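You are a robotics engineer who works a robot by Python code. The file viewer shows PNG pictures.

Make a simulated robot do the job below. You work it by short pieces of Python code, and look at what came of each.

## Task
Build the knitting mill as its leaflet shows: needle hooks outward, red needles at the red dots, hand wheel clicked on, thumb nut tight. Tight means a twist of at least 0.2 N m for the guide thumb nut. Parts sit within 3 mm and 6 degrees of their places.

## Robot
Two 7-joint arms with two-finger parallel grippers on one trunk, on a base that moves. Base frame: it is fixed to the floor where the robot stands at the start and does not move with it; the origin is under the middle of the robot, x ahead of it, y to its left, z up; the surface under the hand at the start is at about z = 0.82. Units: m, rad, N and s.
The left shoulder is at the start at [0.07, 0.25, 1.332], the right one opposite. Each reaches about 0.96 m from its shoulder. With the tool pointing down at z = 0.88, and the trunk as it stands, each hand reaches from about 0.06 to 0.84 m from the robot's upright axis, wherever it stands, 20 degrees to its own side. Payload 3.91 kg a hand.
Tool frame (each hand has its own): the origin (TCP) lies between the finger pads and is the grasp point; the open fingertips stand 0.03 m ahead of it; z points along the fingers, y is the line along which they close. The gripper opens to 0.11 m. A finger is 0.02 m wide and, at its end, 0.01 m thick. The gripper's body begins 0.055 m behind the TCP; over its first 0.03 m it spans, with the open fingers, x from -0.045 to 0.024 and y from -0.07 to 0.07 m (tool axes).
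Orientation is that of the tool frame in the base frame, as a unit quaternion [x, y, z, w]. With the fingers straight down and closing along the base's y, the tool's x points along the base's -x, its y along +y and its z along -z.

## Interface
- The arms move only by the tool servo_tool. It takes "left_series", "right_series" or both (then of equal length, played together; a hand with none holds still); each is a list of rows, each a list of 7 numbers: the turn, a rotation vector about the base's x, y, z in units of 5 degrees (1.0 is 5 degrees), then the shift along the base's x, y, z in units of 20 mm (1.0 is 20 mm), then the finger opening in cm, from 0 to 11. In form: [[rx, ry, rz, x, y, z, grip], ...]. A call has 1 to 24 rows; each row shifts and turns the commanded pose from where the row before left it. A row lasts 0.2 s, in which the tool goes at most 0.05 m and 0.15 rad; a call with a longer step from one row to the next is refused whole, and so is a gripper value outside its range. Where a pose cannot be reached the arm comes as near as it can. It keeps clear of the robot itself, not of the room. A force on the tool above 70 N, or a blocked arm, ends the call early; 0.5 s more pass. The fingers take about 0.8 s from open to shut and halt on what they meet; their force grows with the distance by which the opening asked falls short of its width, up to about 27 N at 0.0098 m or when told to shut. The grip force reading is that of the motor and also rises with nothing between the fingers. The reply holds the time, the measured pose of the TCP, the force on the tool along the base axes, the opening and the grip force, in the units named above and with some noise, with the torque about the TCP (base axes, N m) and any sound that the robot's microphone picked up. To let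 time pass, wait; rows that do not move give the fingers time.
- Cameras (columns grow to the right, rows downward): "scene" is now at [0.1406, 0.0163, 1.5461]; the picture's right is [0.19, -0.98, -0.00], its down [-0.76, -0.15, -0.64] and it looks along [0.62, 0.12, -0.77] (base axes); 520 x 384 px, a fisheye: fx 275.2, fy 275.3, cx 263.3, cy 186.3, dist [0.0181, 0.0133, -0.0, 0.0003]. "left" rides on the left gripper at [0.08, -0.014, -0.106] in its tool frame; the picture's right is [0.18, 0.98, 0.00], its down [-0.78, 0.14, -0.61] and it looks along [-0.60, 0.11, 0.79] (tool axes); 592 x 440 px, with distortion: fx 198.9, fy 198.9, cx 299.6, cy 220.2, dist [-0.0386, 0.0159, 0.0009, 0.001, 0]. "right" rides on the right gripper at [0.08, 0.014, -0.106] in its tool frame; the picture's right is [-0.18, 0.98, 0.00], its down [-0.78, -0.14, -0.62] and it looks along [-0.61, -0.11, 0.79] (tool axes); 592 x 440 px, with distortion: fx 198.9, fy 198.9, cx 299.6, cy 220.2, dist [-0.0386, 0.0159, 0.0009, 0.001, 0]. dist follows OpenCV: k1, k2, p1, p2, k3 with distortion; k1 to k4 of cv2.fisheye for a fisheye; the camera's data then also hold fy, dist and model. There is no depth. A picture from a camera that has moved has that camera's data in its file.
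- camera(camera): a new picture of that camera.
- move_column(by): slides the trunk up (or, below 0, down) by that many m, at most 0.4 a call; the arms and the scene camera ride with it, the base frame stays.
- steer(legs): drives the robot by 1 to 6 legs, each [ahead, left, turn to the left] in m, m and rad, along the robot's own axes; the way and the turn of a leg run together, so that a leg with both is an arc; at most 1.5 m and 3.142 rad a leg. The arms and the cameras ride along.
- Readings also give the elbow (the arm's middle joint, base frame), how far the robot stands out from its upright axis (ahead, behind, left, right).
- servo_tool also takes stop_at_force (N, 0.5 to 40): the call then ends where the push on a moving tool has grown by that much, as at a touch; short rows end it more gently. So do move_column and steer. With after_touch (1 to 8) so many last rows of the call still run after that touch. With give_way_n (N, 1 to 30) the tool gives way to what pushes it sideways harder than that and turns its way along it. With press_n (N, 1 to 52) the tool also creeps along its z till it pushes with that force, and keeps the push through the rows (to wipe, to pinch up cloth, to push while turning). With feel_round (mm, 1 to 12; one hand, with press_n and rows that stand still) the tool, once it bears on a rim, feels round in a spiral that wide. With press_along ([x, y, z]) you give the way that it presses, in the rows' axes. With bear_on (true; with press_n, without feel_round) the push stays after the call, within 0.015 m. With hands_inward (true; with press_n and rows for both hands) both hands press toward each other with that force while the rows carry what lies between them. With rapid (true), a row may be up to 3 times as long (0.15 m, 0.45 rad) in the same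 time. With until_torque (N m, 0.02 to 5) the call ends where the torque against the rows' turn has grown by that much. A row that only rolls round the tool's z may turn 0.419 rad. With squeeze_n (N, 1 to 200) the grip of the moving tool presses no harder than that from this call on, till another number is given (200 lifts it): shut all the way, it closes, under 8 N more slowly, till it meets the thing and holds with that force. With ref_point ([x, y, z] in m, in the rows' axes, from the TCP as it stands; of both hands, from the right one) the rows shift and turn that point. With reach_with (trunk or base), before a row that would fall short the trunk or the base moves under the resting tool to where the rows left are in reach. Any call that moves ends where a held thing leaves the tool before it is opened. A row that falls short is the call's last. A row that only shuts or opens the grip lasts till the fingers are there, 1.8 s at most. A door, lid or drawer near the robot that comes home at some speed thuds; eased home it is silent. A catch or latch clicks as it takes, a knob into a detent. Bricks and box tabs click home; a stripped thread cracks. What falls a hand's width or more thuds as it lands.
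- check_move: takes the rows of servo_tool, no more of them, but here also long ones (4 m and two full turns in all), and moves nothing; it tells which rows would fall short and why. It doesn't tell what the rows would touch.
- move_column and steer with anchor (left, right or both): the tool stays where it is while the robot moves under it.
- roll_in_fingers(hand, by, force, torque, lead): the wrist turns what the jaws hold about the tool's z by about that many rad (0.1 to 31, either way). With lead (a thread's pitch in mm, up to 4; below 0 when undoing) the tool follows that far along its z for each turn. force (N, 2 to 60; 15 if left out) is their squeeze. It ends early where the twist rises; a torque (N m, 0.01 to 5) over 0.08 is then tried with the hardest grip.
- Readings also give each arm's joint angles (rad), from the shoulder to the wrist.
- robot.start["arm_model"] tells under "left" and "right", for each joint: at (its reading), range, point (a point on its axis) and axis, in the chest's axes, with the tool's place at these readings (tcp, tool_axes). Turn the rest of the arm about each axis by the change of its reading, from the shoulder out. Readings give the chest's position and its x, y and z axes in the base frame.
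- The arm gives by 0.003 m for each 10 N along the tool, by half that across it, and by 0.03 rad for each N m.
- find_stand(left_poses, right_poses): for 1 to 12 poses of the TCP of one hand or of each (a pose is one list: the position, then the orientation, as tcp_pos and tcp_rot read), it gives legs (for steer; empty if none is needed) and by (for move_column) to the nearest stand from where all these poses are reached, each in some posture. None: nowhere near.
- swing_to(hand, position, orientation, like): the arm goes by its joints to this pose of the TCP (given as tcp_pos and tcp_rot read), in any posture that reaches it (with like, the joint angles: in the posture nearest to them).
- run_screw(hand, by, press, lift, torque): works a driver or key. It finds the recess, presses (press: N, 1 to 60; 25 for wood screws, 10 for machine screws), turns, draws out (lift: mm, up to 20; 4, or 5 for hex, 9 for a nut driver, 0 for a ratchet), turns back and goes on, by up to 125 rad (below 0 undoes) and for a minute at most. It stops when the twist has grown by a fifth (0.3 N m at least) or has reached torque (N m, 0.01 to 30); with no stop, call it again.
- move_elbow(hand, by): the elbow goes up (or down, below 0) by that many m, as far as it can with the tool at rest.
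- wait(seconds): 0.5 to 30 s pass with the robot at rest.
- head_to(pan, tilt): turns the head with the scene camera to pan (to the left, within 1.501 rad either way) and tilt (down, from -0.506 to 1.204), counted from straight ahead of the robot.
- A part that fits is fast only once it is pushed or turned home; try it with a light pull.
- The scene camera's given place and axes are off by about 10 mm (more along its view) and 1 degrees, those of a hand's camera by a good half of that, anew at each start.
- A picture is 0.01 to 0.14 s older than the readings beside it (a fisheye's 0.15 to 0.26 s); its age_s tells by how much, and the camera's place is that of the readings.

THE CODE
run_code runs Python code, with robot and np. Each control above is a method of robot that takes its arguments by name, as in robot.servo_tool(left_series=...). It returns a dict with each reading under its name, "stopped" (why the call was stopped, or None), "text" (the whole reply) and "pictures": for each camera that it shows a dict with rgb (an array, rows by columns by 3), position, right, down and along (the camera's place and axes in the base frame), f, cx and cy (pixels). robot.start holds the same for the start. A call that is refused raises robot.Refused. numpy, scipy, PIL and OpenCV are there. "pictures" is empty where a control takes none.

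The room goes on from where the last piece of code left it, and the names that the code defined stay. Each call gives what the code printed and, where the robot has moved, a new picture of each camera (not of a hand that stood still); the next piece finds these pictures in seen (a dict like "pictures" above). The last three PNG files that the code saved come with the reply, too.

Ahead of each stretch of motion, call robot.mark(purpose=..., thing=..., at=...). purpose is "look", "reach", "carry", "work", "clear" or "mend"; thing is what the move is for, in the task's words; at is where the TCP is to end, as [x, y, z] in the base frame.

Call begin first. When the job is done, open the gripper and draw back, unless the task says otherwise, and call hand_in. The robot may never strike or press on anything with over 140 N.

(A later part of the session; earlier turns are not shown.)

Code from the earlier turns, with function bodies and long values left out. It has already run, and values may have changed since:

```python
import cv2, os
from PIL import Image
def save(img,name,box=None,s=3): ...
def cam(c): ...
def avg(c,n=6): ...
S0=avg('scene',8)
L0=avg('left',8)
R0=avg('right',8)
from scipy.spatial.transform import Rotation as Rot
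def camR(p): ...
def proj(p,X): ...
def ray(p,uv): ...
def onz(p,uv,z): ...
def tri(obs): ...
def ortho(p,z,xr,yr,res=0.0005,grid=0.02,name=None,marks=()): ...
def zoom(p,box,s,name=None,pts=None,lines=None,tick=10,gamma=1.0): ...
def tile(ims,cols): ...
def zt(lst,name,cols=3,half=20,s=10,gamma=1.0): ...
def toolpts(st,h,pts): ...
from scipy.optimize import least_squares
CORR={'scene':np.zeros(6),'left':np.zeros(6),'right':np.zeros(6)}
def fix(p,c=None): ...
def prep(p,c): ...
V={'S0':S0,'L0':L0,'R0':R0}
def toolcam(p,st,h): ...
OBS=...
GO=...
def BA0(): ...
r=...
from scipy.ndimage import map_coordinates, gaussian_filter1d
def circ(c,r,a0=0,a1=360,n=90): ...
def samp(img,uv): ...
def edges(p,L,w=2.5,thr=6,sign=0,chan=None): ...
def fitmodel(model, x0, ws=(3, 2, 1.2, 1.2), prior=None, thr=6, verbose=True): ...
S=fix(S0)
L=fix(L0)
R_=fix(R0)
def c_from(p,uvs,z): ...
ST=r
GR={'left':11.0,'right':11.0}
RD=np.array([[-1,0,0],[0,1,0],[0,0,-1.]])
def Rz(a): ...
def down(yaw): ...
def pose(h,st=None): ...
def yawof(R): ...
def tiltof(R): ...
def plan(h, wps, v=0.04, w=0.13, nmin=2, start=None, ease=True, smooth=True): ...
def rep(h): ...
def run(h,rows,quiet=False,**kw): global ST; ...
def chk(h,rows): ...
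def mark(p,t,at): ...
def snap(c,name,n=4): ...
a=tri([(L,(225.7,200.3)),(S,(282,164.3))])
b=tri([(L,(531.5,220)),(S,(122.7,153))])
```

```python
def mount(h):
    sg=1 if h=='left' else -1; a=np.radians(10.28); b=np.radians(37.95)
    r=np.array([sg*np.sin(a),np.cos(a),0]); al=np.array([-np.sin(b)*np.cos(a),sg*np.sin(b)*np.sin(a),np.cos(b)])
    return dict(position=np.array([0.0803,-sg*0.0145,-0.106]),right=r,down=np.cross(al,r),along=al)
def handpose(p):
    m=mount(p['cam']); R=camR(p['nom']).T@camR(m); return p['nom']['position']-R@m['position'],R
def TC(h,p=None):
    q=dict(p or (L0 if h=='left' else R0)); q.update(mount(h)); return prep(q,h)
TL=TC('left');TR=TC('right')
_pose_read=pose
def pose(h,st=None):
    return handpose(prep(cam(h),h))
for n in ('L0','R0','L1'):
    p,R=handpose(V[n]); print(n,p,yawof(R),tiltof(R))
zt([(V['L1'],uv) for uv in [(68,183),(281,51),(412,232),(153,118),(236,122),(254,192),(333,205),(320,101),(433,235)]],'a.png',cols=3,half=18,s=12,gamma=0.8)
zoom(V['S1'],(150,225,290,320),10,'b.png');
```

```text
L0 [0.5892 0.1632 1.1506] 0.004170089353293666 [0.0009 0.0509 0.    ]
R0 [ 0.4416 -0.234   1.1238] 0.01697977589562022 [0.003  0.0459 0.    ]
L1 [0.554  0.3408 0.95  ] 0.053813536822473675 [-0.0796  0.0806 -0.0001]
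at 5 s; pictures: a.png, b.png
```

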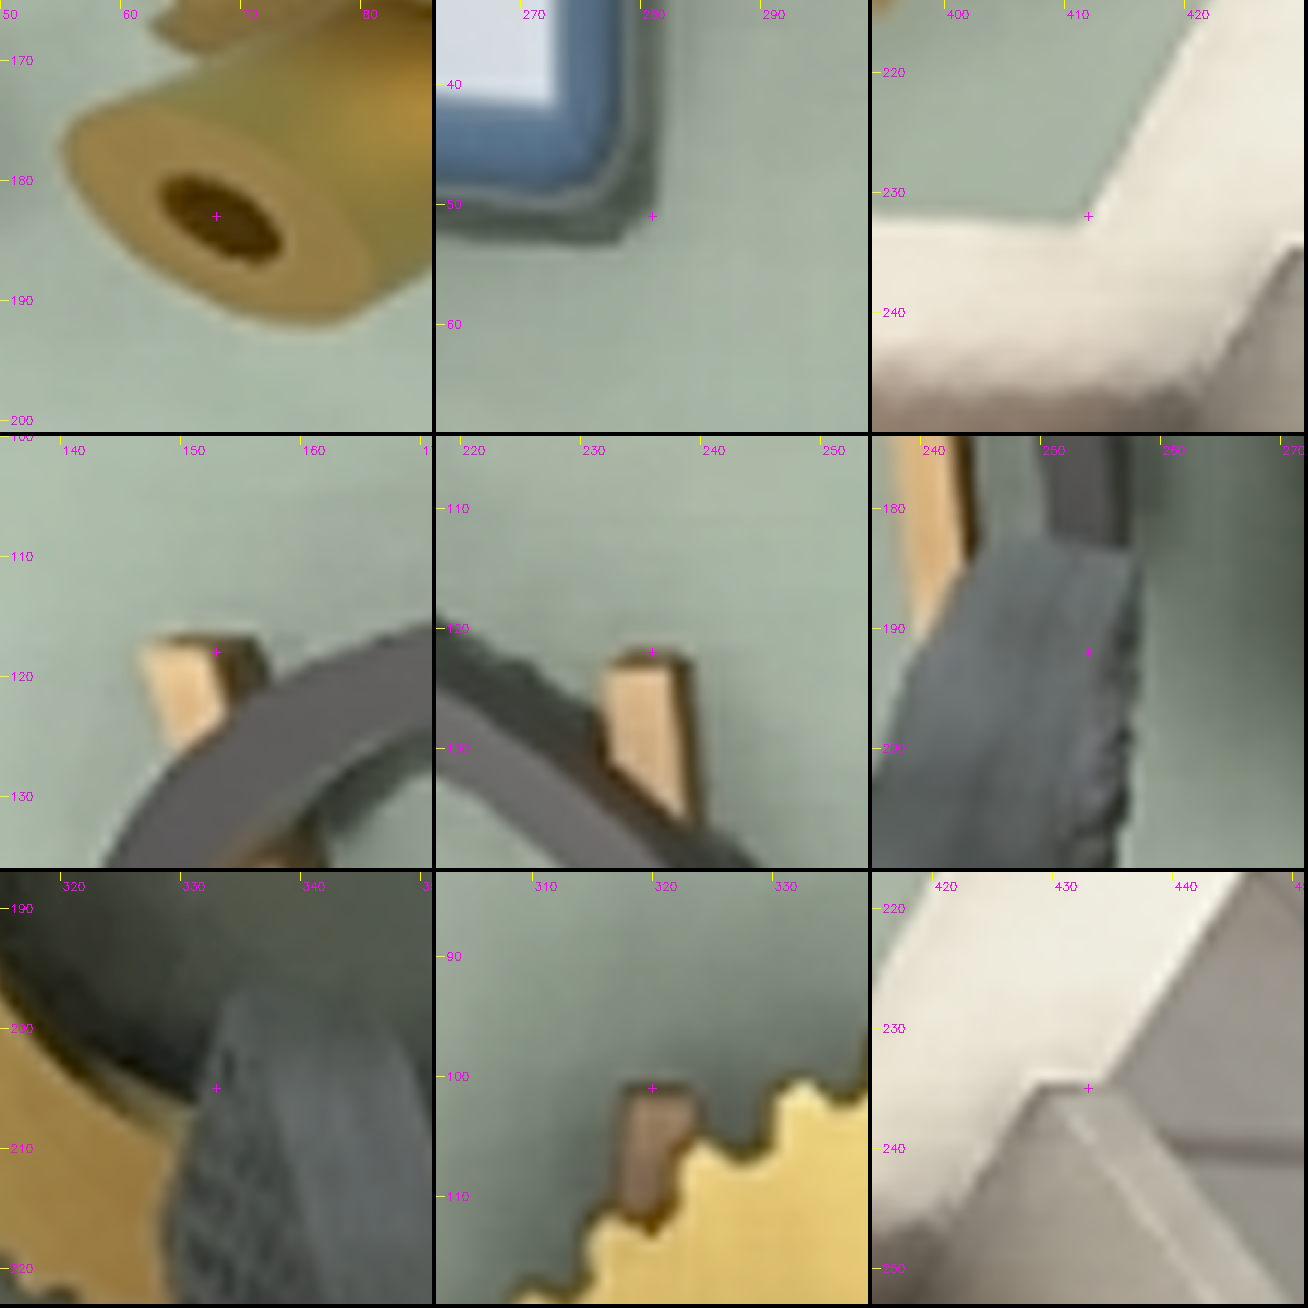

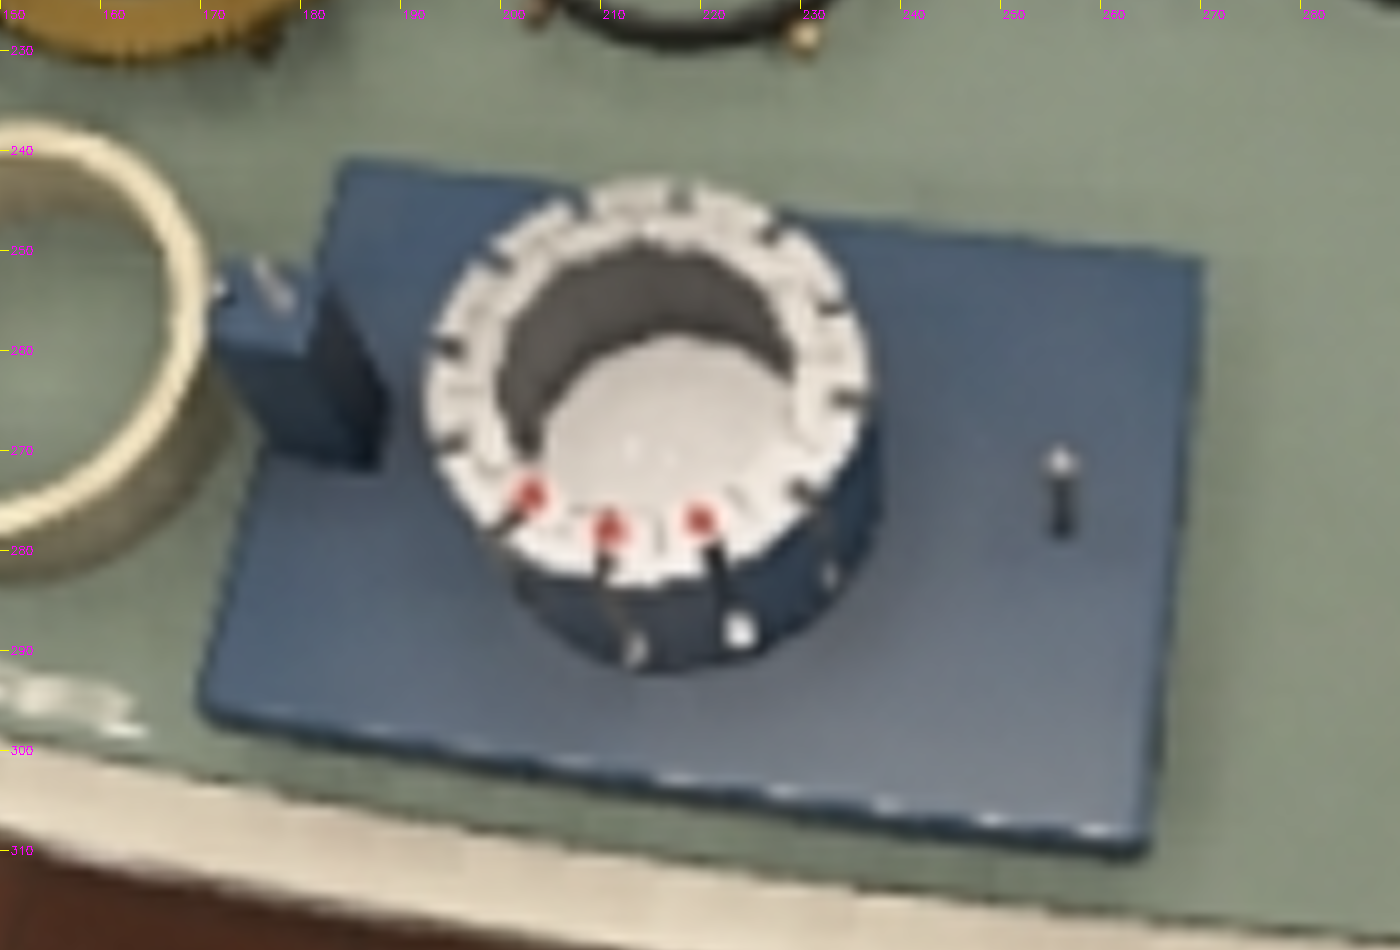

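```python
V['L0']['open']=0.1097;V['R0']['open']=0.1099;V['L1']['open']=0.055
def snap(c,name,n=4):
    p=prep(avg(c,n),c); p['st']=ST
    if c!='scene': p['open']=ST[c+'_opening']
    V[name]=p; return fix(p)
def unocc(p,X,extra=0.0015):
    if p['cam']=='scene': return np.ones(len(X),bool)
    t,R=handpose(p); o=(p['position']-t)@R; D=(X-t)@R-o; g=p['open']/2
    ok=np.ones(len(X),bool)
    for lo,hi in [((-.01,g,0.0),(.01,g+.011,.03)),((-.01,-g-.011,0.0),(.01,-g,.03)),((-.011,g,-.06),(.011,g+.02,.004)),((-.011,-g-.02,-.06),(.011,-g,.004)),((-.045,-.075,-.1),(.024,.075,-.054))]:
        lo=np.array(lo)-extra;hi=np.array(hi)+extra
        t1=(lo-o)/(D+1e-12);t2=(hi-o)/(D+1e-12); tn=np.minimum(t1,t2).max(1); tf=np.maximum(t1,t2).min(1)
        ok&=~((tn<tf)&(tn<1)&(tf>0))
    return ok
def facing(p,X,c):
    n=X[:,:2]-np.array(c[:2]); n/=np.linalg.norm(n,axis=1)[:,None]; d=p['position']-X; return (n*d[:,:2]).sum(1)/np.linalg.norm(d,axis=1)
class Fit:
    def __init__(s): s.P={};s.pr={};s.cv=[];s.pts={};s.ex=[];s.fixed=set()
    def add(s,n,v,sd=None):
        s.P[n]=np.atleast_1d(np.array(v,float)).copy()
        if sd is not None: s.pr[n]=(s.P[n].copy(),np.array(sd,float))
    def views(s,P,names): return {v:fix(V[v],P.get('c_'+V[v]['cam'])) for v in names}
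    def solve(s,ws=(2.5,1.5,1.2),thr=6,show=True):
        names=[n for n in s.P if n not in s.fixed]; sz=[len(s.P[n]) for n in names]; ix=np.r_[0,np.cumsum(sz)]
        def un(x):
            P=dict(s.P); P.update({n:x[ix[i]:ix[i+1]] for i,n in enumerate(names)}); return P
        vn={c['v'] for c in s.cv}|{v for o in s.pts.values() for v in o}
        x=np.concatenate([s.P[n] for n in names])
        for w in ws:
            P=un(x); F=s.views(P,vn); E=[]
            for c in s.cv:
                X=c['f'](P); e,n,ok=edges(F[c['v']],X,w,c.get('thr',thr),c.get('sign',0),c.get('chan'))
                if not c.get('noocc'): ok&=unocc(F[c['v']],X)
                if 'm' in c: ok&=c['m'](F[c['v']],X,P)
                E.append((e,n,ok))
            def f(x,parts=False):
                P=un(x); F=s.views(P,vn); r=[]
                for c,(e,n,ok) in zip(s.cv,E): r.append(((proj(F[c['v']],c['f'](P)[ok])-e[ok])*n[ok]).sum(1)/c.get('sd',0.5))
                if parts: return r
                for n_,o in s.pts.items():
                    for v,uv in o.items(): r.append((proj(F[v],P[n_])-uv[:2])/(uv[2] if len(uv)>2 else 0.4))
                for n_,(m,sd) in s.pr.items(): r.append((P[n_]-m)/sd)
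                for g in s.ex: r.append(np.ravel(g(P)))
                return np.concatenate(r)
            sol=least_squares(f,x,loss='soft_l1',f_scale=1.0,x_scale=0.001,max_nfev=25); x=sol.x
        s.P=un(x); s.E=E; s.sol=sol; cov=np.linalg.pinv(sol.jac.T@sol.jac); s.sd=un(np.sqrt(np.diag(cov)))
        if show:
            for n in names: print(n,s.P[n],'+-',np.round(s.sd[n]*1000,2))
            if show>1 or len(s.cv)<14:
                print([(c['v'],c.get('n',''),len(r),round(float(np.mean(r)*c.get('sd',.5)),2),round(float(np.std(r)*c.get('sd',.5)),2)) for c,r in zip(s.cv,f(x,True)) if len(r)])
            F=s.views(s.P,vn)
            bad=[(n_,v,np.round(proj(F[v],s.P[n_])-uv[:2],1)) for n_,o in s.pts.items() for v,uv in o.items() if np.abs(proj(F[v],s.P[n_])-uv[:2]).max()>0.7]
            if bad: print('pts',bad)
    def draw(s,v,box,sc,name,gamma=1.0):
        F=s.views(s.P,[v])[v]; im=zoom(F,box,sc,gamma=gamma)
        for c,(e,n,ok) in zip(s.cv,s.E):
            if c['v']==v:
                for q in proj(F,c['f'](s.P)[ok]): cv2.circle(im,tuple(int(a) for a in (q-box[:2])*sc*16),16,(255,0,255),-1,cv2.LINE_AA,4)
        if name: Image.fromarray(im).save(name)
        return im
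def ringcurves(F,v,n,kinds,N=60,sd=0.5):
    # param n = [cx,cy,ztop,rin,rout,h]
    for k in kinds:
        ri=3 if k[0]=='i' else 4; top=k[1]=='t'
        f=lambda P,ri=ri,top=top: circ((P[n][0],P[n][1],P[n][2]-(0 if top else P[n][5])),P[n][ri],n=N)
        if len(k)>2: m=lambda p,X,P: np.ones(len(X),bool)
        else:
            sg=(1 if k[0]=='i' else -1)*(1 if top else -1)
            m=lambda p,X,P,sg=sg: sg*facing(p,X,P[n])>(0.0 if sg*(1 if top else -1)*0==0 and top else 0.15)
        F.cv.append(dict(v=v,f=f,m=m,n=n+k,sd=sd))
def line(a,b,n=20): return np.linspace(a,b,n)
def matpt(m,u,w):
    c,s_=np.cos(m[3]),np.sin(m[3]); return np.array([m[0]+c*u*m[4]-s_*w*m[5],m[1]+s_*u*m[4]+c*w*m[5],m[2]])
G=Fit()
for k,sd in(('scene',[.007]*3+[.012]*3),('left',[.005]*3+[.007]*3),('right',[.005]*3+[.007]*3)):
    G.add('c_'+k,np.zeros(6),sd); G.P['c_'+k]=CORR[k].copy()
G.add('scr',[0.0233,-0.0636,0.0244,0.0445]); G.add('fin',[0.0095,0.03,0.0],[0.001,0.0004,0.0003])
FINOBS=[('left',0.1097,GO['left']['fin']),('right',0.1099,GO['right']['fin']),('left',0.055,[(257.8,183.8),(256,205.5),(334.5,196.8),(328.5,215.5)])]
def gres(P):
    g=P['scr'];fi=P['fin'];r=[]
    scr=[[g[0],y,g[1]] for y in(-g[3],-g[2],g[2],g[3])]
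    for h,T in(('left',TL),('right',TR)): r.append(((proj(fix(T,P['c_'+h]),scr)-GO[h]['scr'])/0.3).ravel())
    for h,o,uv in FINOBS:
        y=o/2+fi[2]; fin=[[fi[0],-y,fi[1]],[-fi[0],-y,fi[1]],[fi[0],y,fi[1]],[-fi[0],y,fi[1]]]
        r.append(((proj(fix(TL if h=='left' else TR,P['c_'+h]),fin)-uv)/np.array([[.5,.5],[.5,1.5]]*2)).ravel())
    return np.concatenate(r)
G.ex.append(gres)
OBS['pinion']['L1']=(68.4,183.3); OBS['mFL']['L1']=(411.3,232.8)
for n in ('bFR','bFL','sl1','sl2'): OBS.pop(n,None)
for n,o in OBS.items():
    G.add(n,tri([(fix(V[v]),uv) for v,uv in o.items()])[0]); G.pts[n]={v:np.array(uv) for v,uv in o.items()}
G.add('gear',[0.555,0.410,0.845,0.055,0.08,0.01],[1,1,1,1,.01,.01]); G.add('blk',[0.587,0.238,0.841,0.055,0.062,0.008],[1]*5+[.01]); G.add('slv',[0.378,0.383,0.866,0.055,0.064,0.04],[1]*5+[.01])
G.add('mat',[0.496,0.061,0.824,0.0995,0.188,0.4505])
G.solve(ws=(1,),show=False)
for k in CORR: CORR[k]=G.P['c_'+k].copy()
for n in ('mFL','mFR','mNR','pinion'): print(n,G.P[n])
L1=fix(V['L1']);L=fix(L0)
for z in (0.835,0.84,0.845): print(z,c_from(L1,[(369,119.3),(411.5,160),(308.3,174),(325,136),(385,205)],z),c_from(L,[(441,93.3),(460.5,114),(418,155.7),(398.5,135),(410,108.5),(447,143)],z))
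print(CORR)
```

```text
mFL [0.6382 0.5292 0.8249]
mFR [ 0.731  -0.3679  0.8234]
mNR [ 0.3521 -0.4092  0.8146]
pinion [0.6124 0.1046 0.8594]
0.835 (np.float64(0.5593175289904576), np.float64(0.413777115633893), np.float64(0.05846790975483178)) (np.float64(0.5557014857969297), np.float64(0.4162478836889581), np.float64(0.05698679044844559))
0.84 (np.float64(0.5573063287913905), np.float64(0.41178810912241004), np.float64(0.05708277867414237)) (np.float64(0.5551406990034543), np.float64(0.4130399586041062), np.float64(0.056294632992242306))
0.845 (np.float64(0.555295128592322), np.float64(0.40979910261092745), np.float64(0.05569764759344467)) (np.float64(0.5545799122099807), np.float64(0.4098320335192531), np.float64(0.055602475536037914))
{'scene': array([ 0.0021,  0.0005,  0.0047,  0.0072,  0.0037, -0.0126]), 'left': array([ 0.0033, -0.0053,  0.0086, -0.003 , -0.0005,  0.0015]), 'right': array([ 0.0001,  0.0029,  0.0032, -0.0085, -0.0004,  0.0034])}
at 5 s; pictures: none, as the robot has not moved
```

```python
G.P['gear'][:4]=[0.555,0.4098,0.845,0.0556]
G.P['mat']=np.array([(0.6382+0.3521)/2,(0.5292-0.4092)/2,0.824,0.1030,0.19,0.4508])
for v in ('L0','L1','S0'): ringcurves(G,v,'gear',['it'],sd=0.5 if v!='S0' else 1)
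ringcurves(G,'L1','gear',['ita'])
for v in ('L0','L1','R0','S0'): ringcurves(G,v,'blk',['it','ot'],sd=0.6 if v!='S0' else 1.5)
for v in ('L0','L1','S0'): ringcurves(G,v,'slv',['ita','ota'],sd=0.6 if v!='S0' else 1.2)
def medge(v,a,b,sd=0.6): G.cv.append(dict(v=v,f=lambda P:line(matpt(P['mat'],*a),matpt(P['mat'],*b),15),n='mat',sd=sd,chan=(1,0,0),thr=4))
medge('L0',(1,-.97),(1,.97));medge('L0',(.9,1),(-.4,1));medge('L0',(.9,-1),(.3,-1))
medge('L1',(1,0),(1,.97));medge('L1',(.9,1),(-.4,1))
medge('R0',(1,-.97),(1,.4));medge('R0',(.9,-1),(-.9,-1));medge('R0',(-1,-.97),(-1,-.3),1.5)
medge('S0',(1,-.7),(1,.97),1.2);medge('S0',(.9,1),(-.9,1),1.2);medge('S0',(.3,-1),(-.9,-1),1.2)
G.ex.append(lambda P:np.r_[P['mFL']-matpt(P['mat'],1,1),P['mFR']-matpt(P['mat'],1,-1),P['mNR']-matpt(P['mat'],-1,-1)]/0.0007)
G.solve(ws=(2.5,1.5,1.2),show=2)
G.draw('L1',(0,0,592,260),2.5,'a.png');G.draw('L0',(0,0,592,200),2.5,'b.png');G.draw('S0',(100,180,440,335),4,'c.png');
```

```text
c_scene [ 0.0039  0.0018  0.0056  0.0086  0.0017 -0.0152] +- [3.36 3.24 1.82 4.14 3.6  1.91]
c_left [ 0.0035 -0.0052  0.0088 -0.0024 -0.0024  0.0028] +- [0.19 0.43 1.4  1.27 1.   1.07]
c_right [ 0.0002  0.003   0.0035 -0.0074 -0.0014  0.0035] +- [0.25 0.46 1.43 1.84 0.96 0.87]
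scr [ 0.0231 -0.0627  0.0248  0.0452] +- [0.84 1.14 0.4  0.72]
fin [0.009  0.0299 0.0005] +- [0.27 0.4  0.45]
pinion [0.6122 0.104  0.8592] +- [0.94 0.52 1.36]
knob [0.6212 0.0029 0.8623] +- [1.14 0.58 1.75]
gmid [ 0.6284 -0.0634  0.8423] +- [1.55 1.45 3.11]
geye [ 0.6305 -0.0851  0.8426] +- [1.55 1.55 3.05]
nut [ 0.6517 -0.2836  0.8392] +- [1.42 1.15 1.83]
pintop [0.4019 0.0802 0.8895] +- [0.91 1.42 2.14]
pinbot [0.4025 0.0799 0.8428] +- [0.97 1.39 2.34]
mFL [0.6393 0.5297 0.8239] +- [1.08 1.01 1.58]
mNR [ 0.3517 -0.4054  0.8238] +- [1.15 0.9  1.68]
mFR [ 0.7298 -0.368   0.8241] +- [1.48 0.84 1.56]
leafc [ 0.7519 -0.351   0.8343] +- [1.83 1.54 1.99]
gear [0.5558 0.4105 0.8432 0.0556 0.08   0.01  ] +- [ 0.82  0.33  1.45  0.18 10.   10.  ]
blk [0.5888 0.2376 0.8427 0.0556 0.0622 0.008 ] +- [ 0.82  0.27  1.33  0.17  0.19 10.  ]
slv [0.3774 0.3823 0.8653 0.0556 0.0642 0.04  ] +- [ 0.84  0.56  1.61  0.3   0.3  10.  ]
mat [0.4955 0.0618 0.8242 0.1005 0.1904 0.4511] +- [0.91 0.39 1.49 1.43 0.47 0.66]
[('L0', 'gearit', 26, 0.0, 0.19), ('L1', 'gearit', 20, -0.03, 0.12), ('S0', 'gearit', 28, 0.08, 0.14), ('L1', 'gearita', 52, 0.02, 0.18), ('L0', 'blkit', 10, 0.03, 0.32), ('L0', 'blkot', 39, 0.0, 0.13), ('L1', 'blkit', 19, -0.02, 0.2), ('L1', 'blkot', 24, -0.02, 0.12), ('R0', 'blkit', 27, 0.03, 0.31), ('R0', 'blkot', 21, -0.05, 0.24), ('S0', 'blkit', 25, -0.14, 0.27), ('S0', 'blkot', 31, 0.12, 0.52), ('L0', 'slvita', 22, 0.03, 0.11), ('L0', 'slvota', 23, -0.04, 0.12), ('L1', 'slvita', 5, -0.13, 0.26), ('L1', 'slvota', 11, 0.04, 0.16), ('S0', 'slvita', 60, 0.11, 0.13), ('S0', 'slvota', 60, -0.08, 0.12), ('L0', 'mat', 12, -0.08, 0.27), ('L0', 'mat', 13, -0.25, 0.5), ('L0', 'mat', 7, 0.01, 0.07), ('L1', 'mat', 11, -0.06, 0.28), ('L1', 'mat', 12, 0.08, 0.26), ('R0', 'mat', 9, -0.0, 0.3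), ('R0', 'mat', 13, -0.0, 0.35), ('R0', 'mat', 15, 0.15, 0.12), ('S0', 'mat', 14, 0.04, 0.3), ('S0', 'mat', 15, -0.12, 0.28), ('S0', 'mat', 14, 0.12, 0.34)]
at 5 s; pictures: a.png, b.png, c.png
```

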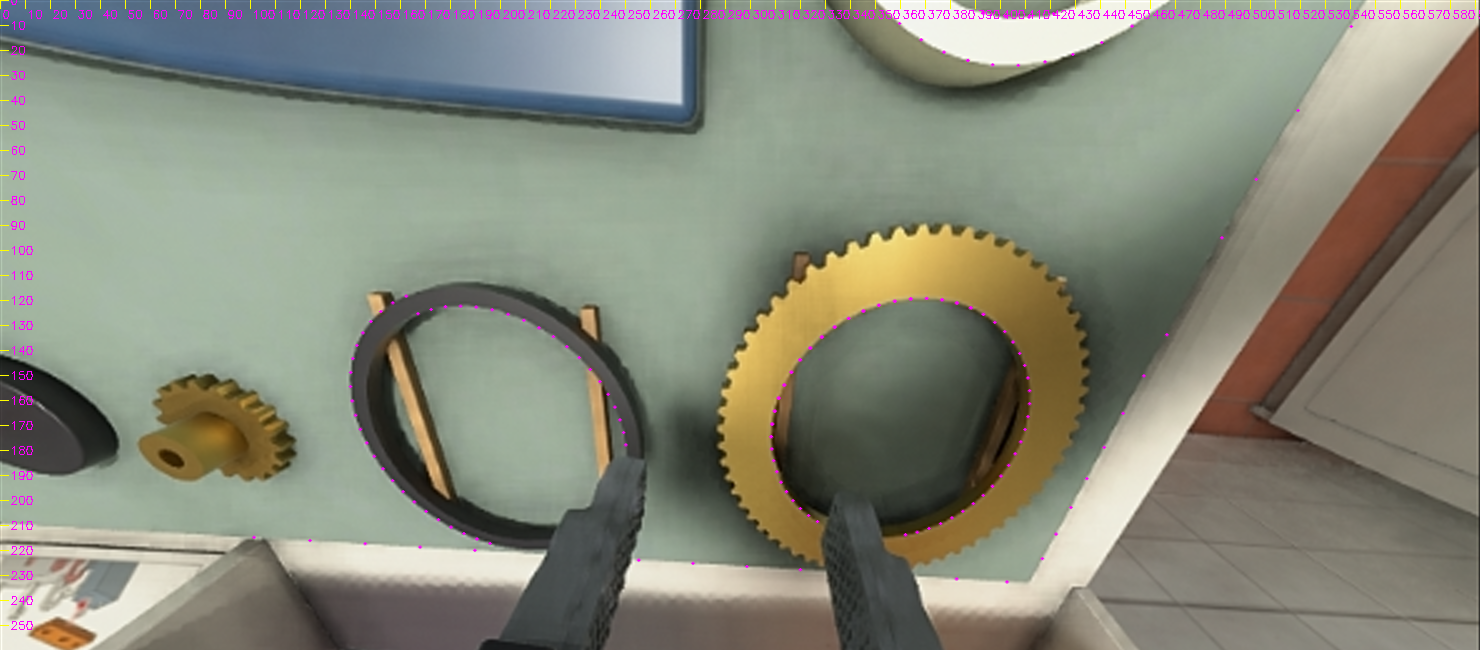

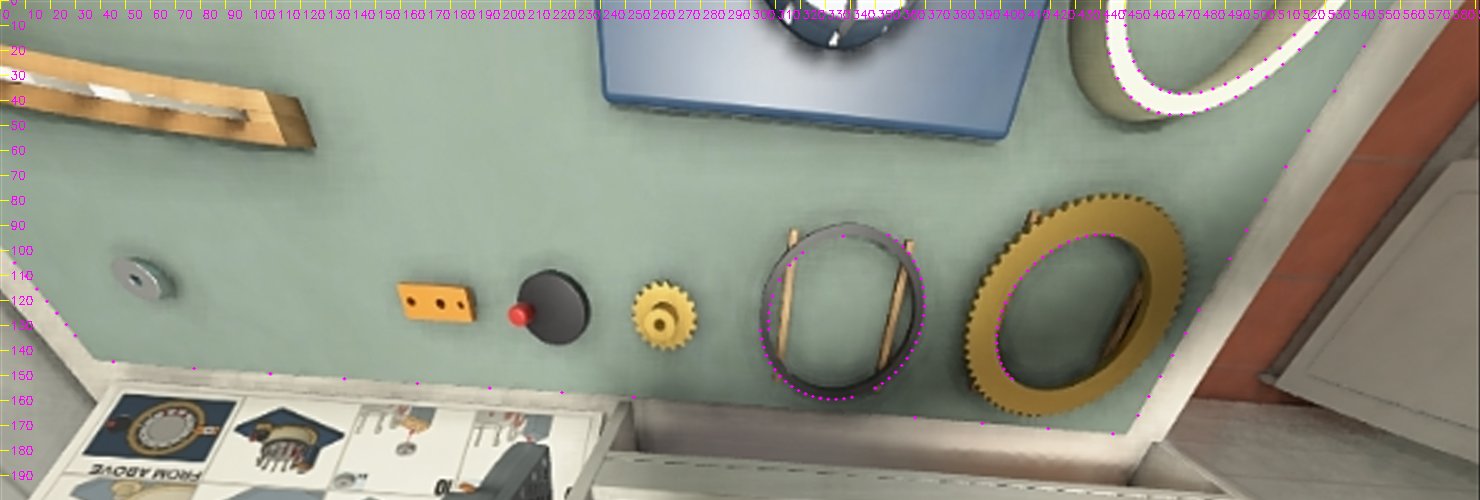

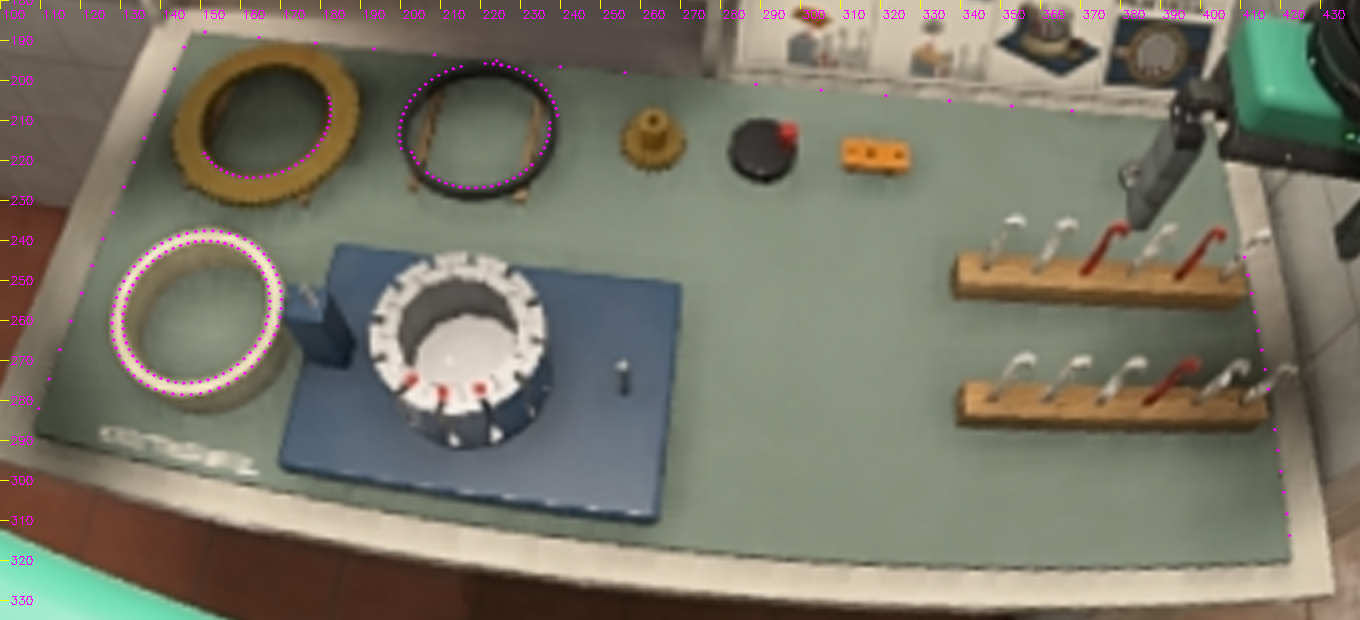

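```python
for k in CORR: CORR[k]=G.P['c_'+k].copy()
def rep(h):
    p,R=pose(h); print(h,'p',p,'yaw %.2f'%yawof(R),'tilt',np.round(tiltof(R)[:2],2),'F',ST.get(h+'_mean force',ST[h+'_wrist_force']),'M',ST[h+'_moment'],'open',ST[h+'_opening'],'gf',ST[h+'_gripper_force'],'stop',ST['stopped'],'t',ST['clock'])
    known=('clock','left_','right_','trunk','robot x','stands','chest','head')
    for l in ST['text'].split('\n'):
        if not l.startswith(known): print('   >',l)
run('left',plan('left',[((0.5558,0.3427,0.886),down(0),4.0)],v=0.025))
L2=snap('left','L2')
g=G.P['gear']
zoom(L2,(220,30,520,260),5,'a.png',lines=[circ(g[:3],g[3]),circ(g[:3],0.08)],gamma=0.8);
```

```text
left p [0.5546 0.3412 0.8866] yaw -0.08 tilt [-0.04  0.  ] F [-0.6, -0.5, 0.2] M [0.0, 0.0, 0.03] open 0.0403 gf 0.1 stop None t 6.7
   > left joints allow a turn about the tool's z of: [0.524, -6.109]
at 7 s; pictures: scene, left, a.png
```

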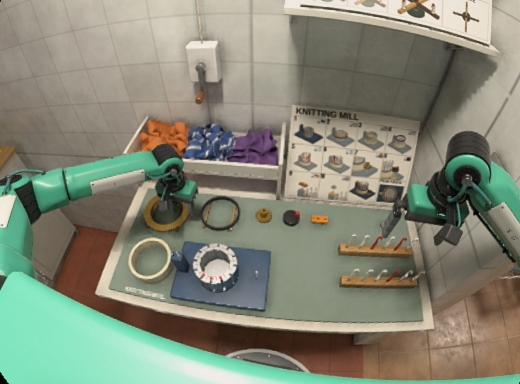

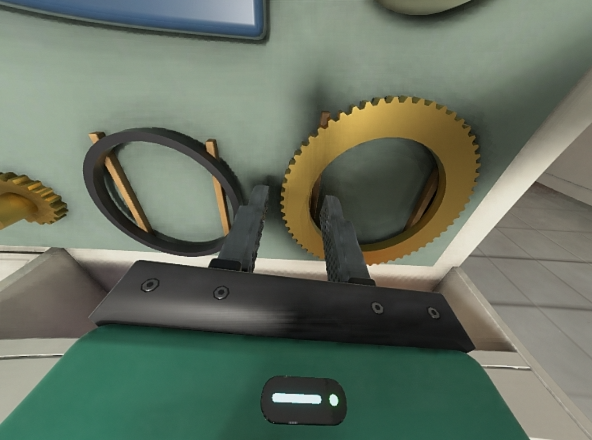

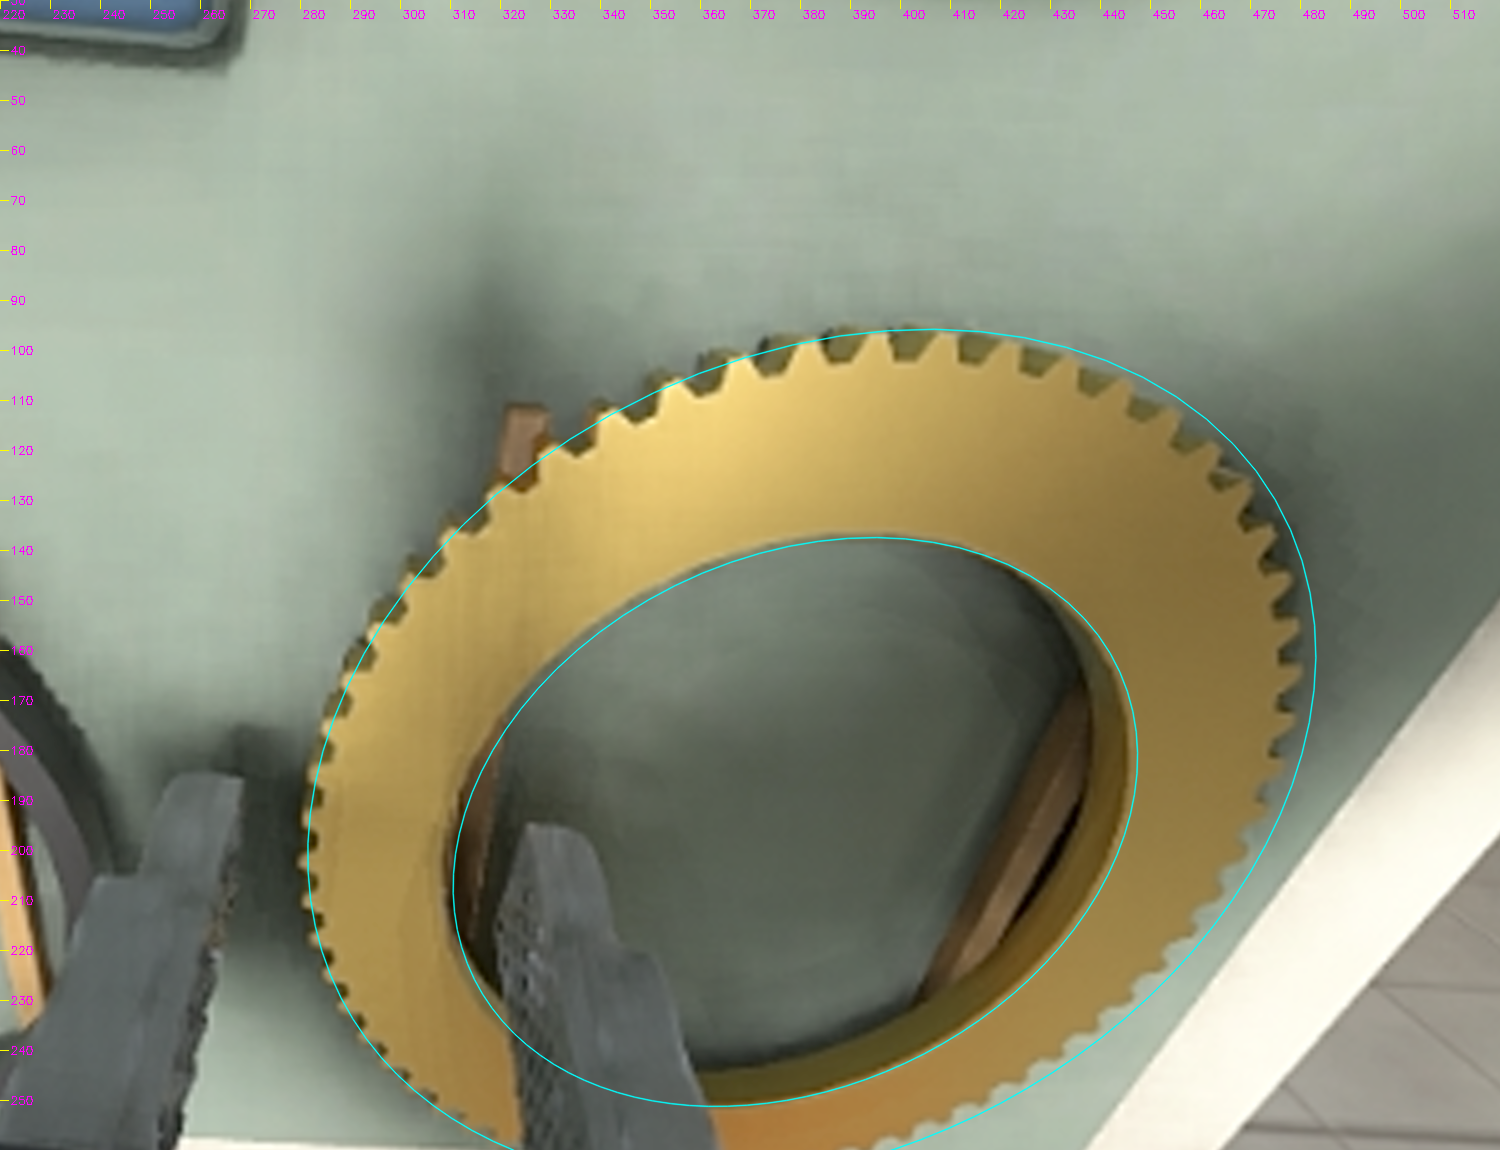

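```python
print(ST['text'])
def shiftv(q,d):
    # small base-frame offset of the hand: translation d[:3], rotation d[3:] about the TCP
    q=dict(q); c=handpose(q)[0] if q['cam']!='scene' else q['position']; Rm=Rot.from_rotvec(d[3:]).as_matrix()
    q['position']=c+Rm@(q['position']-c)+d[:3]
    for k in('right','down','along'): q[k]=Rm@q[k]
    q['nom']=dict(position=c+Rm@(q['nom']['position']-c)+d[:3],**{k:Rm@q['nom'][k] for k in('right','down','along')})
    return q
def views(s,P,names):
    o={}
    for v in names:
        q=fix(V[v],P.get('c_'+V[v]['cam']))
        if 'd_'+v in P: q=shiftv(q,P['d_'+v])
        o[v]=q
    return o
Fit.views=views
DSD=[.0008]*3+[.002]*3
for v in('L0','L1','L2','R0'): G.add('d_'+v,np.zeros(6),DSD)
G.P['d_L2'][1]=0.0013
ringcurves(G,'L2','gear',['ita','ib']);ringcurves(G,'L1','gear',['ib']); ringcurves(G,'L2','blk',['it','ot'],sd=0.6)
medge('L2',(1,0),(1,.97));medge('L2',(.9,1),(-.4,1))
zt([(L2,uv) for uv in [(266,192),(323,203),(437,266)]],'a.png',cols=3,half=18,s=12,gamma=0.8)
G.solve(ws=(2,1.5,1.2),show=1)
print(V['L2']['open'])
```

```text
clock: 6.7
left_tcp_pos: [0.5542, 0.3424, 0.8869]
left_tcp_rot: [0.001, 1.0, 0.0, 0.001]
left_wrist_force: [-0.6, -0.5, 0.2]
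left_moment: [0.0, 0.0, 0.03]
left_opening: 0.0403
left_gripper_force: 0.1
left_joint angles: [0.965, 0.951, -1.4, 1.655, -1.955, 1.276, -2.412]
left_elbow: [0.2743, 0.5669, 1.1932]
right_tcp_pos: [0.4426, -0.2327, 1.1242]
right_tcp_rot: [0.0, 1.0, 0.0, -0.002]
right_wrist_force: [0.0, -0.5, -0.4]
right_moment: [-0.04, 0.02, 0.0]
right_opening: 0.1099
right_gripper_force: 0.1
right_joint angles: [0.902, 0.855, -0.829, 2.25, -1.794, 1.981, -1.957]
right_elbow: [0.2929, -0.5422, 1.1721]
left joints allow a turn about the tool's z of: [0.524, -6.109]
trunk travel left (down, up): [-0.767, 0.173]
robot x, y, heading: [0.0, 0.001, 0.0]
stands out: [0.609, 0.29, 0.642, 0.625]
chest position: [0.0042, 0.0003, 1.3313]
chest axes: [[1.0, 0.0, -0.0033], [0.0, 1.0, -0.0003], [0.0033, 0.0003, 1.0]]
head pan, tilt: [0.195, 0.878]
c_scene [ 0.0043  0.0018  0.0056  0.0083  0.0014 -0.0159] +- [3.55 3.3  2.18 4.17 3.9  2.12]
c_left [ 0.0034 -0.0049  0.0085 -0.0007 -0.0013  0.0016] +- [0.27 0.46 1.47 1.9  1.7  1.34]
c_right [-0.      0.0033  0.0032 -0.0056  0.0002  0.0027] +- [0.34 0.51 1.5  2.63 2.05 1.5 ]
scr [ 0.0231 -0.063   0.0248  0.0452] +- [0.92 1.2  0.42 0.75]
fin [0.009  0.0299 0.0006] +- [0.28 0.4  0.47]
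pinion [0.6114 0.1038 0.86  ] +- [1.12 0.74 1.65]
knob [0.6208 0.0029 0.8628] +- [1.27 0.79 1.91]
gmid [ 0.6281 -0.0634  0.8426] +- [1.66 1.57 3.23]
geye [ 0.6303 -0.0851  0.8428] +- [1.67 1.68 3.19]
nut [ 0.6516 -0.2833  0.8397] +- [1.6  1.44 2.06]
pintop [0.4015 0.0799 0.8904] +- [1.05 1.51 2.27]
pinbot [0.4021 0.0795 0.8439] +- [1.11 1.49 2.48]
mFL [0.6384 0.5291 0.8243] +- [1.37 1.68 1.86]
mNR [ 0.3519 -0.4055  0.8243] +- [1.44 1.45 1.91]
mFR [ 0.7297 -0.3676  0.8245] +- [1.71 1.34 1.84]
leafc [ 0.7518 -0.3506  0.8347] +- [2.05 1.87 2.26]
gear [0.555  0.4098 0.844  0.0556 0.08   0.0099] +- [ 1.06  1.07  1.66  0.24 10.    0.19]
blk [0.588  0.2371 0.8436 0.0555 0.0621 0.008 ] +- [ 1.03  0.72  1.63  0.2   0.22 10.  ]
slv [0.3768 0.3816 0.8659 0.0555 0.0641 0.04  ] +- [ 1.07  1.09  1.89  0.33  0.34 10.  ]
mat [0.4951 0.0616 0.8246 0.1014 0.1902 0.4508] +- [1.04 0.84 1.76 1.84 0.63 1.17]
d_L0 [-0.     -0.     -0.0003 -0.0004 -0.0006 -0.0004] +- [0.61 0.64 0.59 1.32 1.73 1.38]
d_L1 [-0.0003 -0.0007  0.0003  0.0004  0.0003 -0.0014] +- [0.53 0.82 0.52 1.37 1.67 1.39]
d_L2 [-0.0001  0.0013 -0.0002  0.0007 -0.0001  0.0002] +- [0.54 0.85 0.57 1.36 1.61 1.4 ]
d_R0 [ 0.0005 -0.0001  0.0002 -0.0009 -0.0002 -0.0005] +- [0.86 0.76 0.73 1.67 1.87 1.76]
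0.0403
at 7 s; pictures: a.png
```

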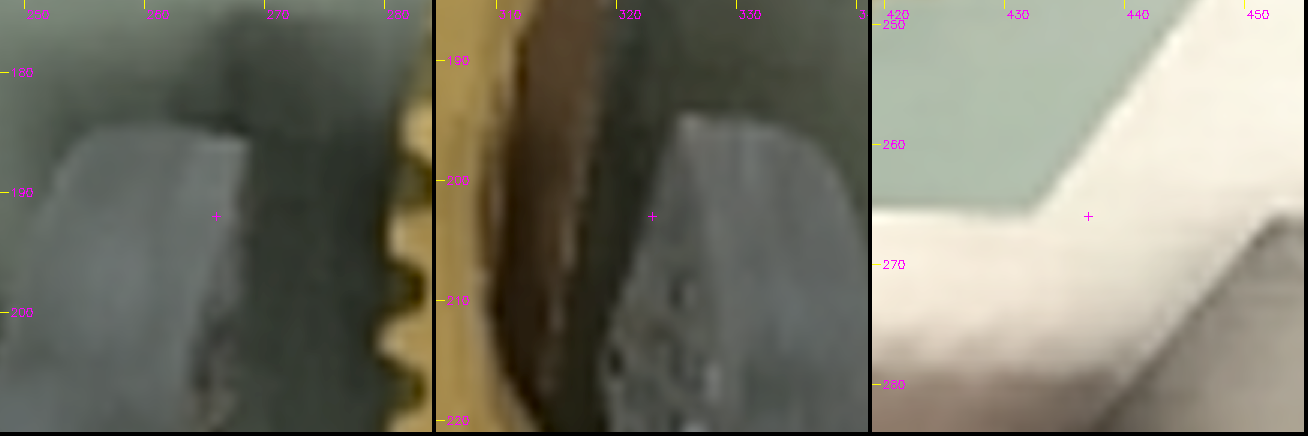

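```python
R1=snap('right','R1',6); print(handpose(V['R0'])[0],handpose(V['R1'])[0],yawof(handpose(V['R1'])[1]),tiltof(handpose(V['R1'])[1]))
def shift(a,b,box):
    x0,y0,x1,y1=box; A=cv2.cvtColor(a['rgb'],cv2.COLOR_RGB2GRAY)[y0:y1,x0:x1].astype(np.float32);B=cv2.cvtColor(b['rgb'],cv2.COLOR_RGB2GRAY)[y0:y1,x0:x1].astype(np.float32)
    W=np.eye(2,3,dtype=np.float32); cc,W=cv2.findTransformECC(A,B,W,cv2.MOTION_TRANSLATION,(3,100,1e-6),None,3); return W[:,2]
for box in [(215,90,365,225),(440,20,590,125),(150,50,215,120)]:
    uv=((box[0]+box[2])/2,(box[1]+box[3])/2); X=onz(fix(V['R0']),uv,0.85)
    print(shift(V['R0'],V['R1'],box),'pred',proj(R1,X)-uv)
for n in('S0','S1'): print(V[n]['nom'])
print(shift(V['S0'],V['S1'],(250,200,380,320)))
```

```text
[ 0.4416 -0.234   1.1238] [ 0.4421 -0.2329  1.124 ] 0.09483793215584772 [0.0406 0.1565 0.0001]
[-0.4156  0.2217] pred [-0.6764  0.1099]
[-0.9212  0.4191] pred [-1.326   0.6021]
[-0.2029  0.4381] pred [-0.6646 -0.0106]
{'position': array([0.1406, 0.0163, 1.5461]), 'right': array([ 0.1945, -0.9809, -0.001 ]), 'down': array([-0.7571, -0.1495, -0.636 ]), 'along': array([ 0.6237,  0.1245, -0.7717])}
{'position': array([0.14  , 0.0172, 1.5461]), 'right': array([ 0.1946, -0.9809, -0.0004]), 'down': array([-0.7568, -0.1499, -0.6362]), 'along': array([ 0.624 ,  0.1241, -0.7715])}
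[ 0.2477 -0.0248]
at 7 s; pictures: none, as the robot has not moved
```

```python
FINOBS.append(('left',0.0403,[(268.8,185.3),(265.3,207.3),(325.2,194.3),(319,214)]))
OBS['mFL']['L2']=(432.3,265.7); G.pts['mFL']['L2']=np.array(OBS['mFL']['L2'])
G.solve(ws=(1.2,),show=False)
for k in CORR: CORR[k]=G.P['c_'+k].copy()
def tv(v,F=None): F=F or G; return F.views(F.P,[v])[v]
hp=handpose(tv('L2')); g=G.P['gear']; print(hp[0],g,G.P['fin'],G.P['c_left'])
tgt=np.array([g[0],g[1]-0.0672,g[2]-0.0055+0.03]); print(tgt-hp[0])
def hold(h,g,n=1): return [[0,0,0,0,0,0,float(g)]]*n
run('left',plan('left',[(tgt,down(0),None)],v=0.012,start=hp))
run('left',hold('left',0,1)+hold('left',0,1))
L3=snap('left','L3')
zoom(L3,(220,30,520,300),4,'a.png',lines=[circ(g[:3],g[3]),circ(g[:3],0.0795)],gamma=0.8);
```

```text
[0.5545 0.3426 0.8864] [0.5549 0.4098 0.8442 0.0555 0.08   0.0099] [0.0091 0.0299 0.0006] [ 0.0034 -0.0049  0.0084 -0.001  -0.0013  0.0016]
[ 0.0004  0.     -0.0177]
left p [0.5561 0.3422 0.87  ] yaw -0.14 tilt [-0.02 -0.12] F [0.4, -0.6, -0.3] M [0.01, 0.01, -0.01] open 0.0403 gf 0.1 stop None t 7.7
   > left joints allow a turn about the tool's z of: [0.524, -6.109]
left p [0.5558 0.3432 0.8703] yaw 0.07 tilt [-0.02 -0.01] F [-0.35, 0.94, 0.2] M [0.06, 0.02, 0.16] open 0.0209 gf 26.5 stop None t 8.7
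   > left joints allow a turn about the tool's z of: [0.524, -6.109]
at 9 s; pictures: scene, left, a.png
```

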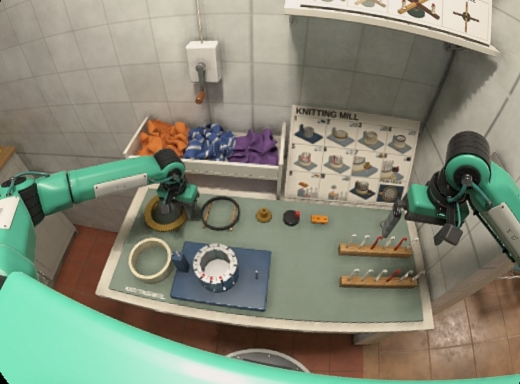

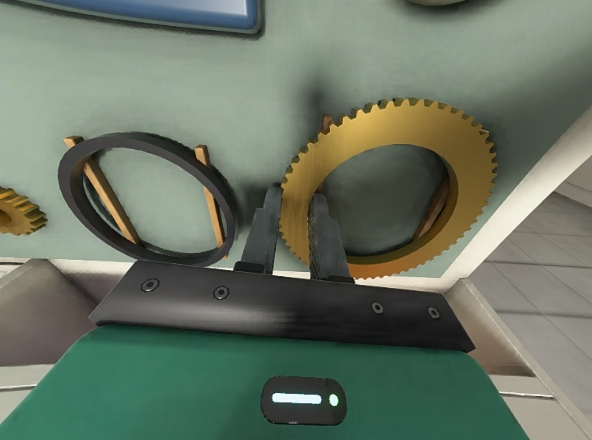

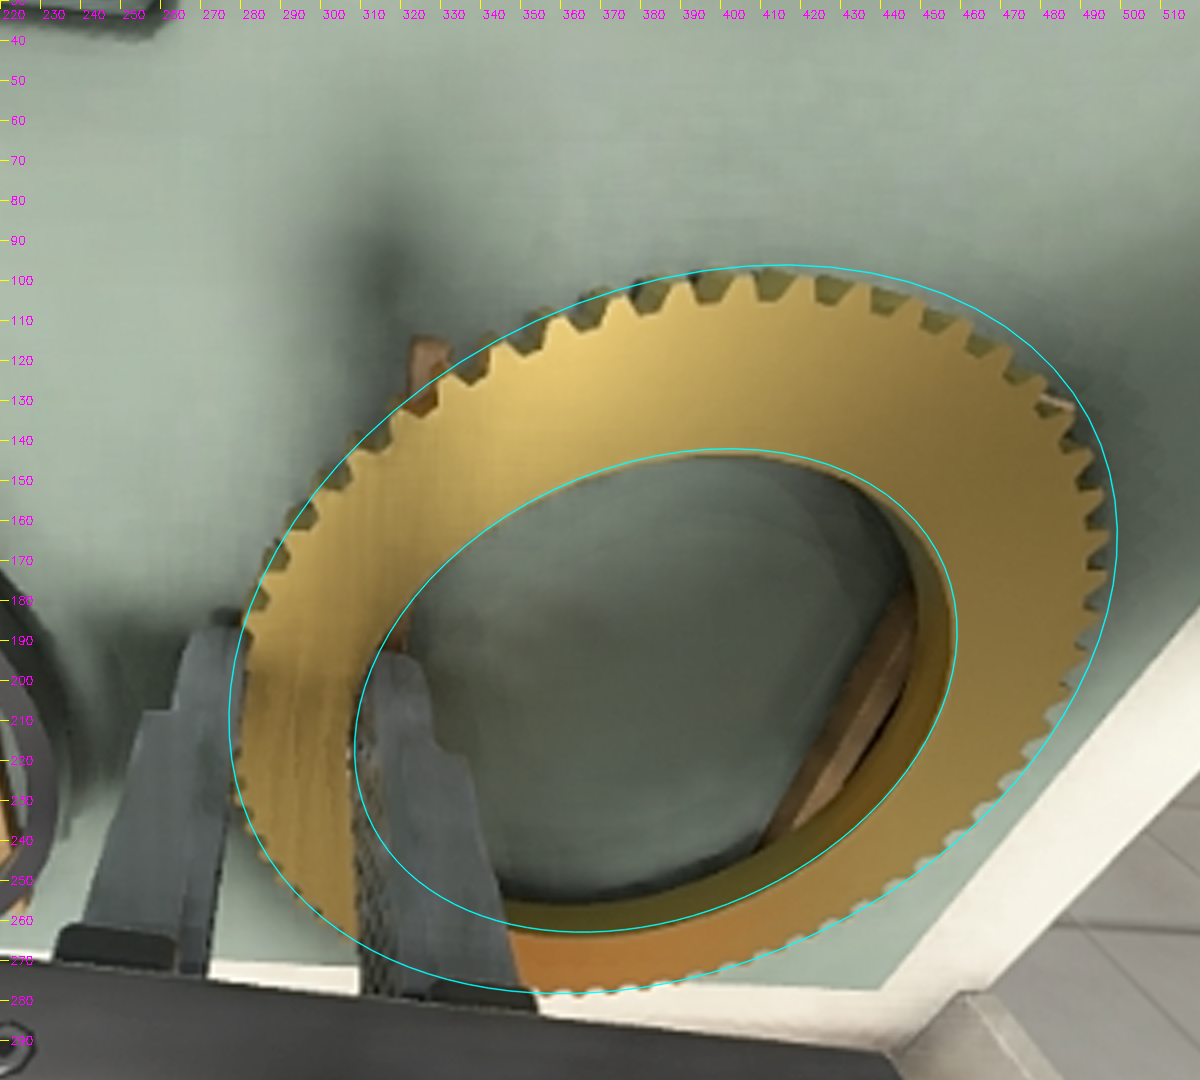

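```python
S=tv('S0');L=tv('L0');R_=tv('R0')
def vert(p,uvb,uvt,zb):
    B=onz(p,uvb,zb); d=ray(p,uvt)[0]; o=p['position']; t=(B[:2]-o[:2])@d[:2]/(d[:2]@d[:2]); return B,o+t*d
print('post',vert(S,(187.3,272),(180.3,260.3),0.8435)); 
zp=vert(S,(187.3,272),(180.3,260.3),0.8435)[1][2]
print('stud',vert(S,(178.7,256),(176.2,251),zp))
G.add('cyl',[0.391,0.183,0.917,0.0385,0.0548,0.074],[1,1,1,.01,.01,.01])
G.ex.append(lambda P:[(P['cyl'][2]-P['cyl'][5]-P['pinbot'][2])/0.001])
for z in (0.8435,): print(c_from(S,[(238,272),(233,284),(217,292.2),(203,287)],z))
for z in (0.91,0.915,0.92,0.925): print('cyl',z,c_from(S,[(214,243),(236.3,262),(212,283.5),(192.3,264)],z), onz(L,(345,7.7),z))
print(onz(L,(334,19.7),0.8435))
```

```text
post (array([0.3736, 0.2658, 0.8435]), array([0.3733, 0.2661, 0.9207]))
stud (array([0.3835, 0.2745, 0.9207]), array([0.384 , 0.274 , 0.9481]))
(np.float64(0.39393917213881996), np.float64(0.18549510964945692), np.float64(0.05642117082209162))
cyl 0.91 (np.float64(0.39350581237786225), np.float64(0.18378191537007438), np.float64(0.055818889590019675)) [0.4437 0.1949 0.91  ]
cyl 0.915 (np.float64(0.3915239797285362), np.float64(0.18242415412138263), np.float64(0.05537637832293725)) [0.4447 0.1943 0.915 ]
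cyl 0.92 (np.float64(0.38954214707921), np.float64(0.18106639287269016), np.float64(0.05493386705585439)) [0.4457 0.1936 0.92  ]
cyl 0.925 (np.float64(0.3875603144298846), np.float64(0.17970863162399825), np.float64(0.05449135578877271)) [0.4467 0.193  0.925 ]
[0.4451 0.1913 0.8435]
at 9 s; pictures: none, as the robot has not moved
```

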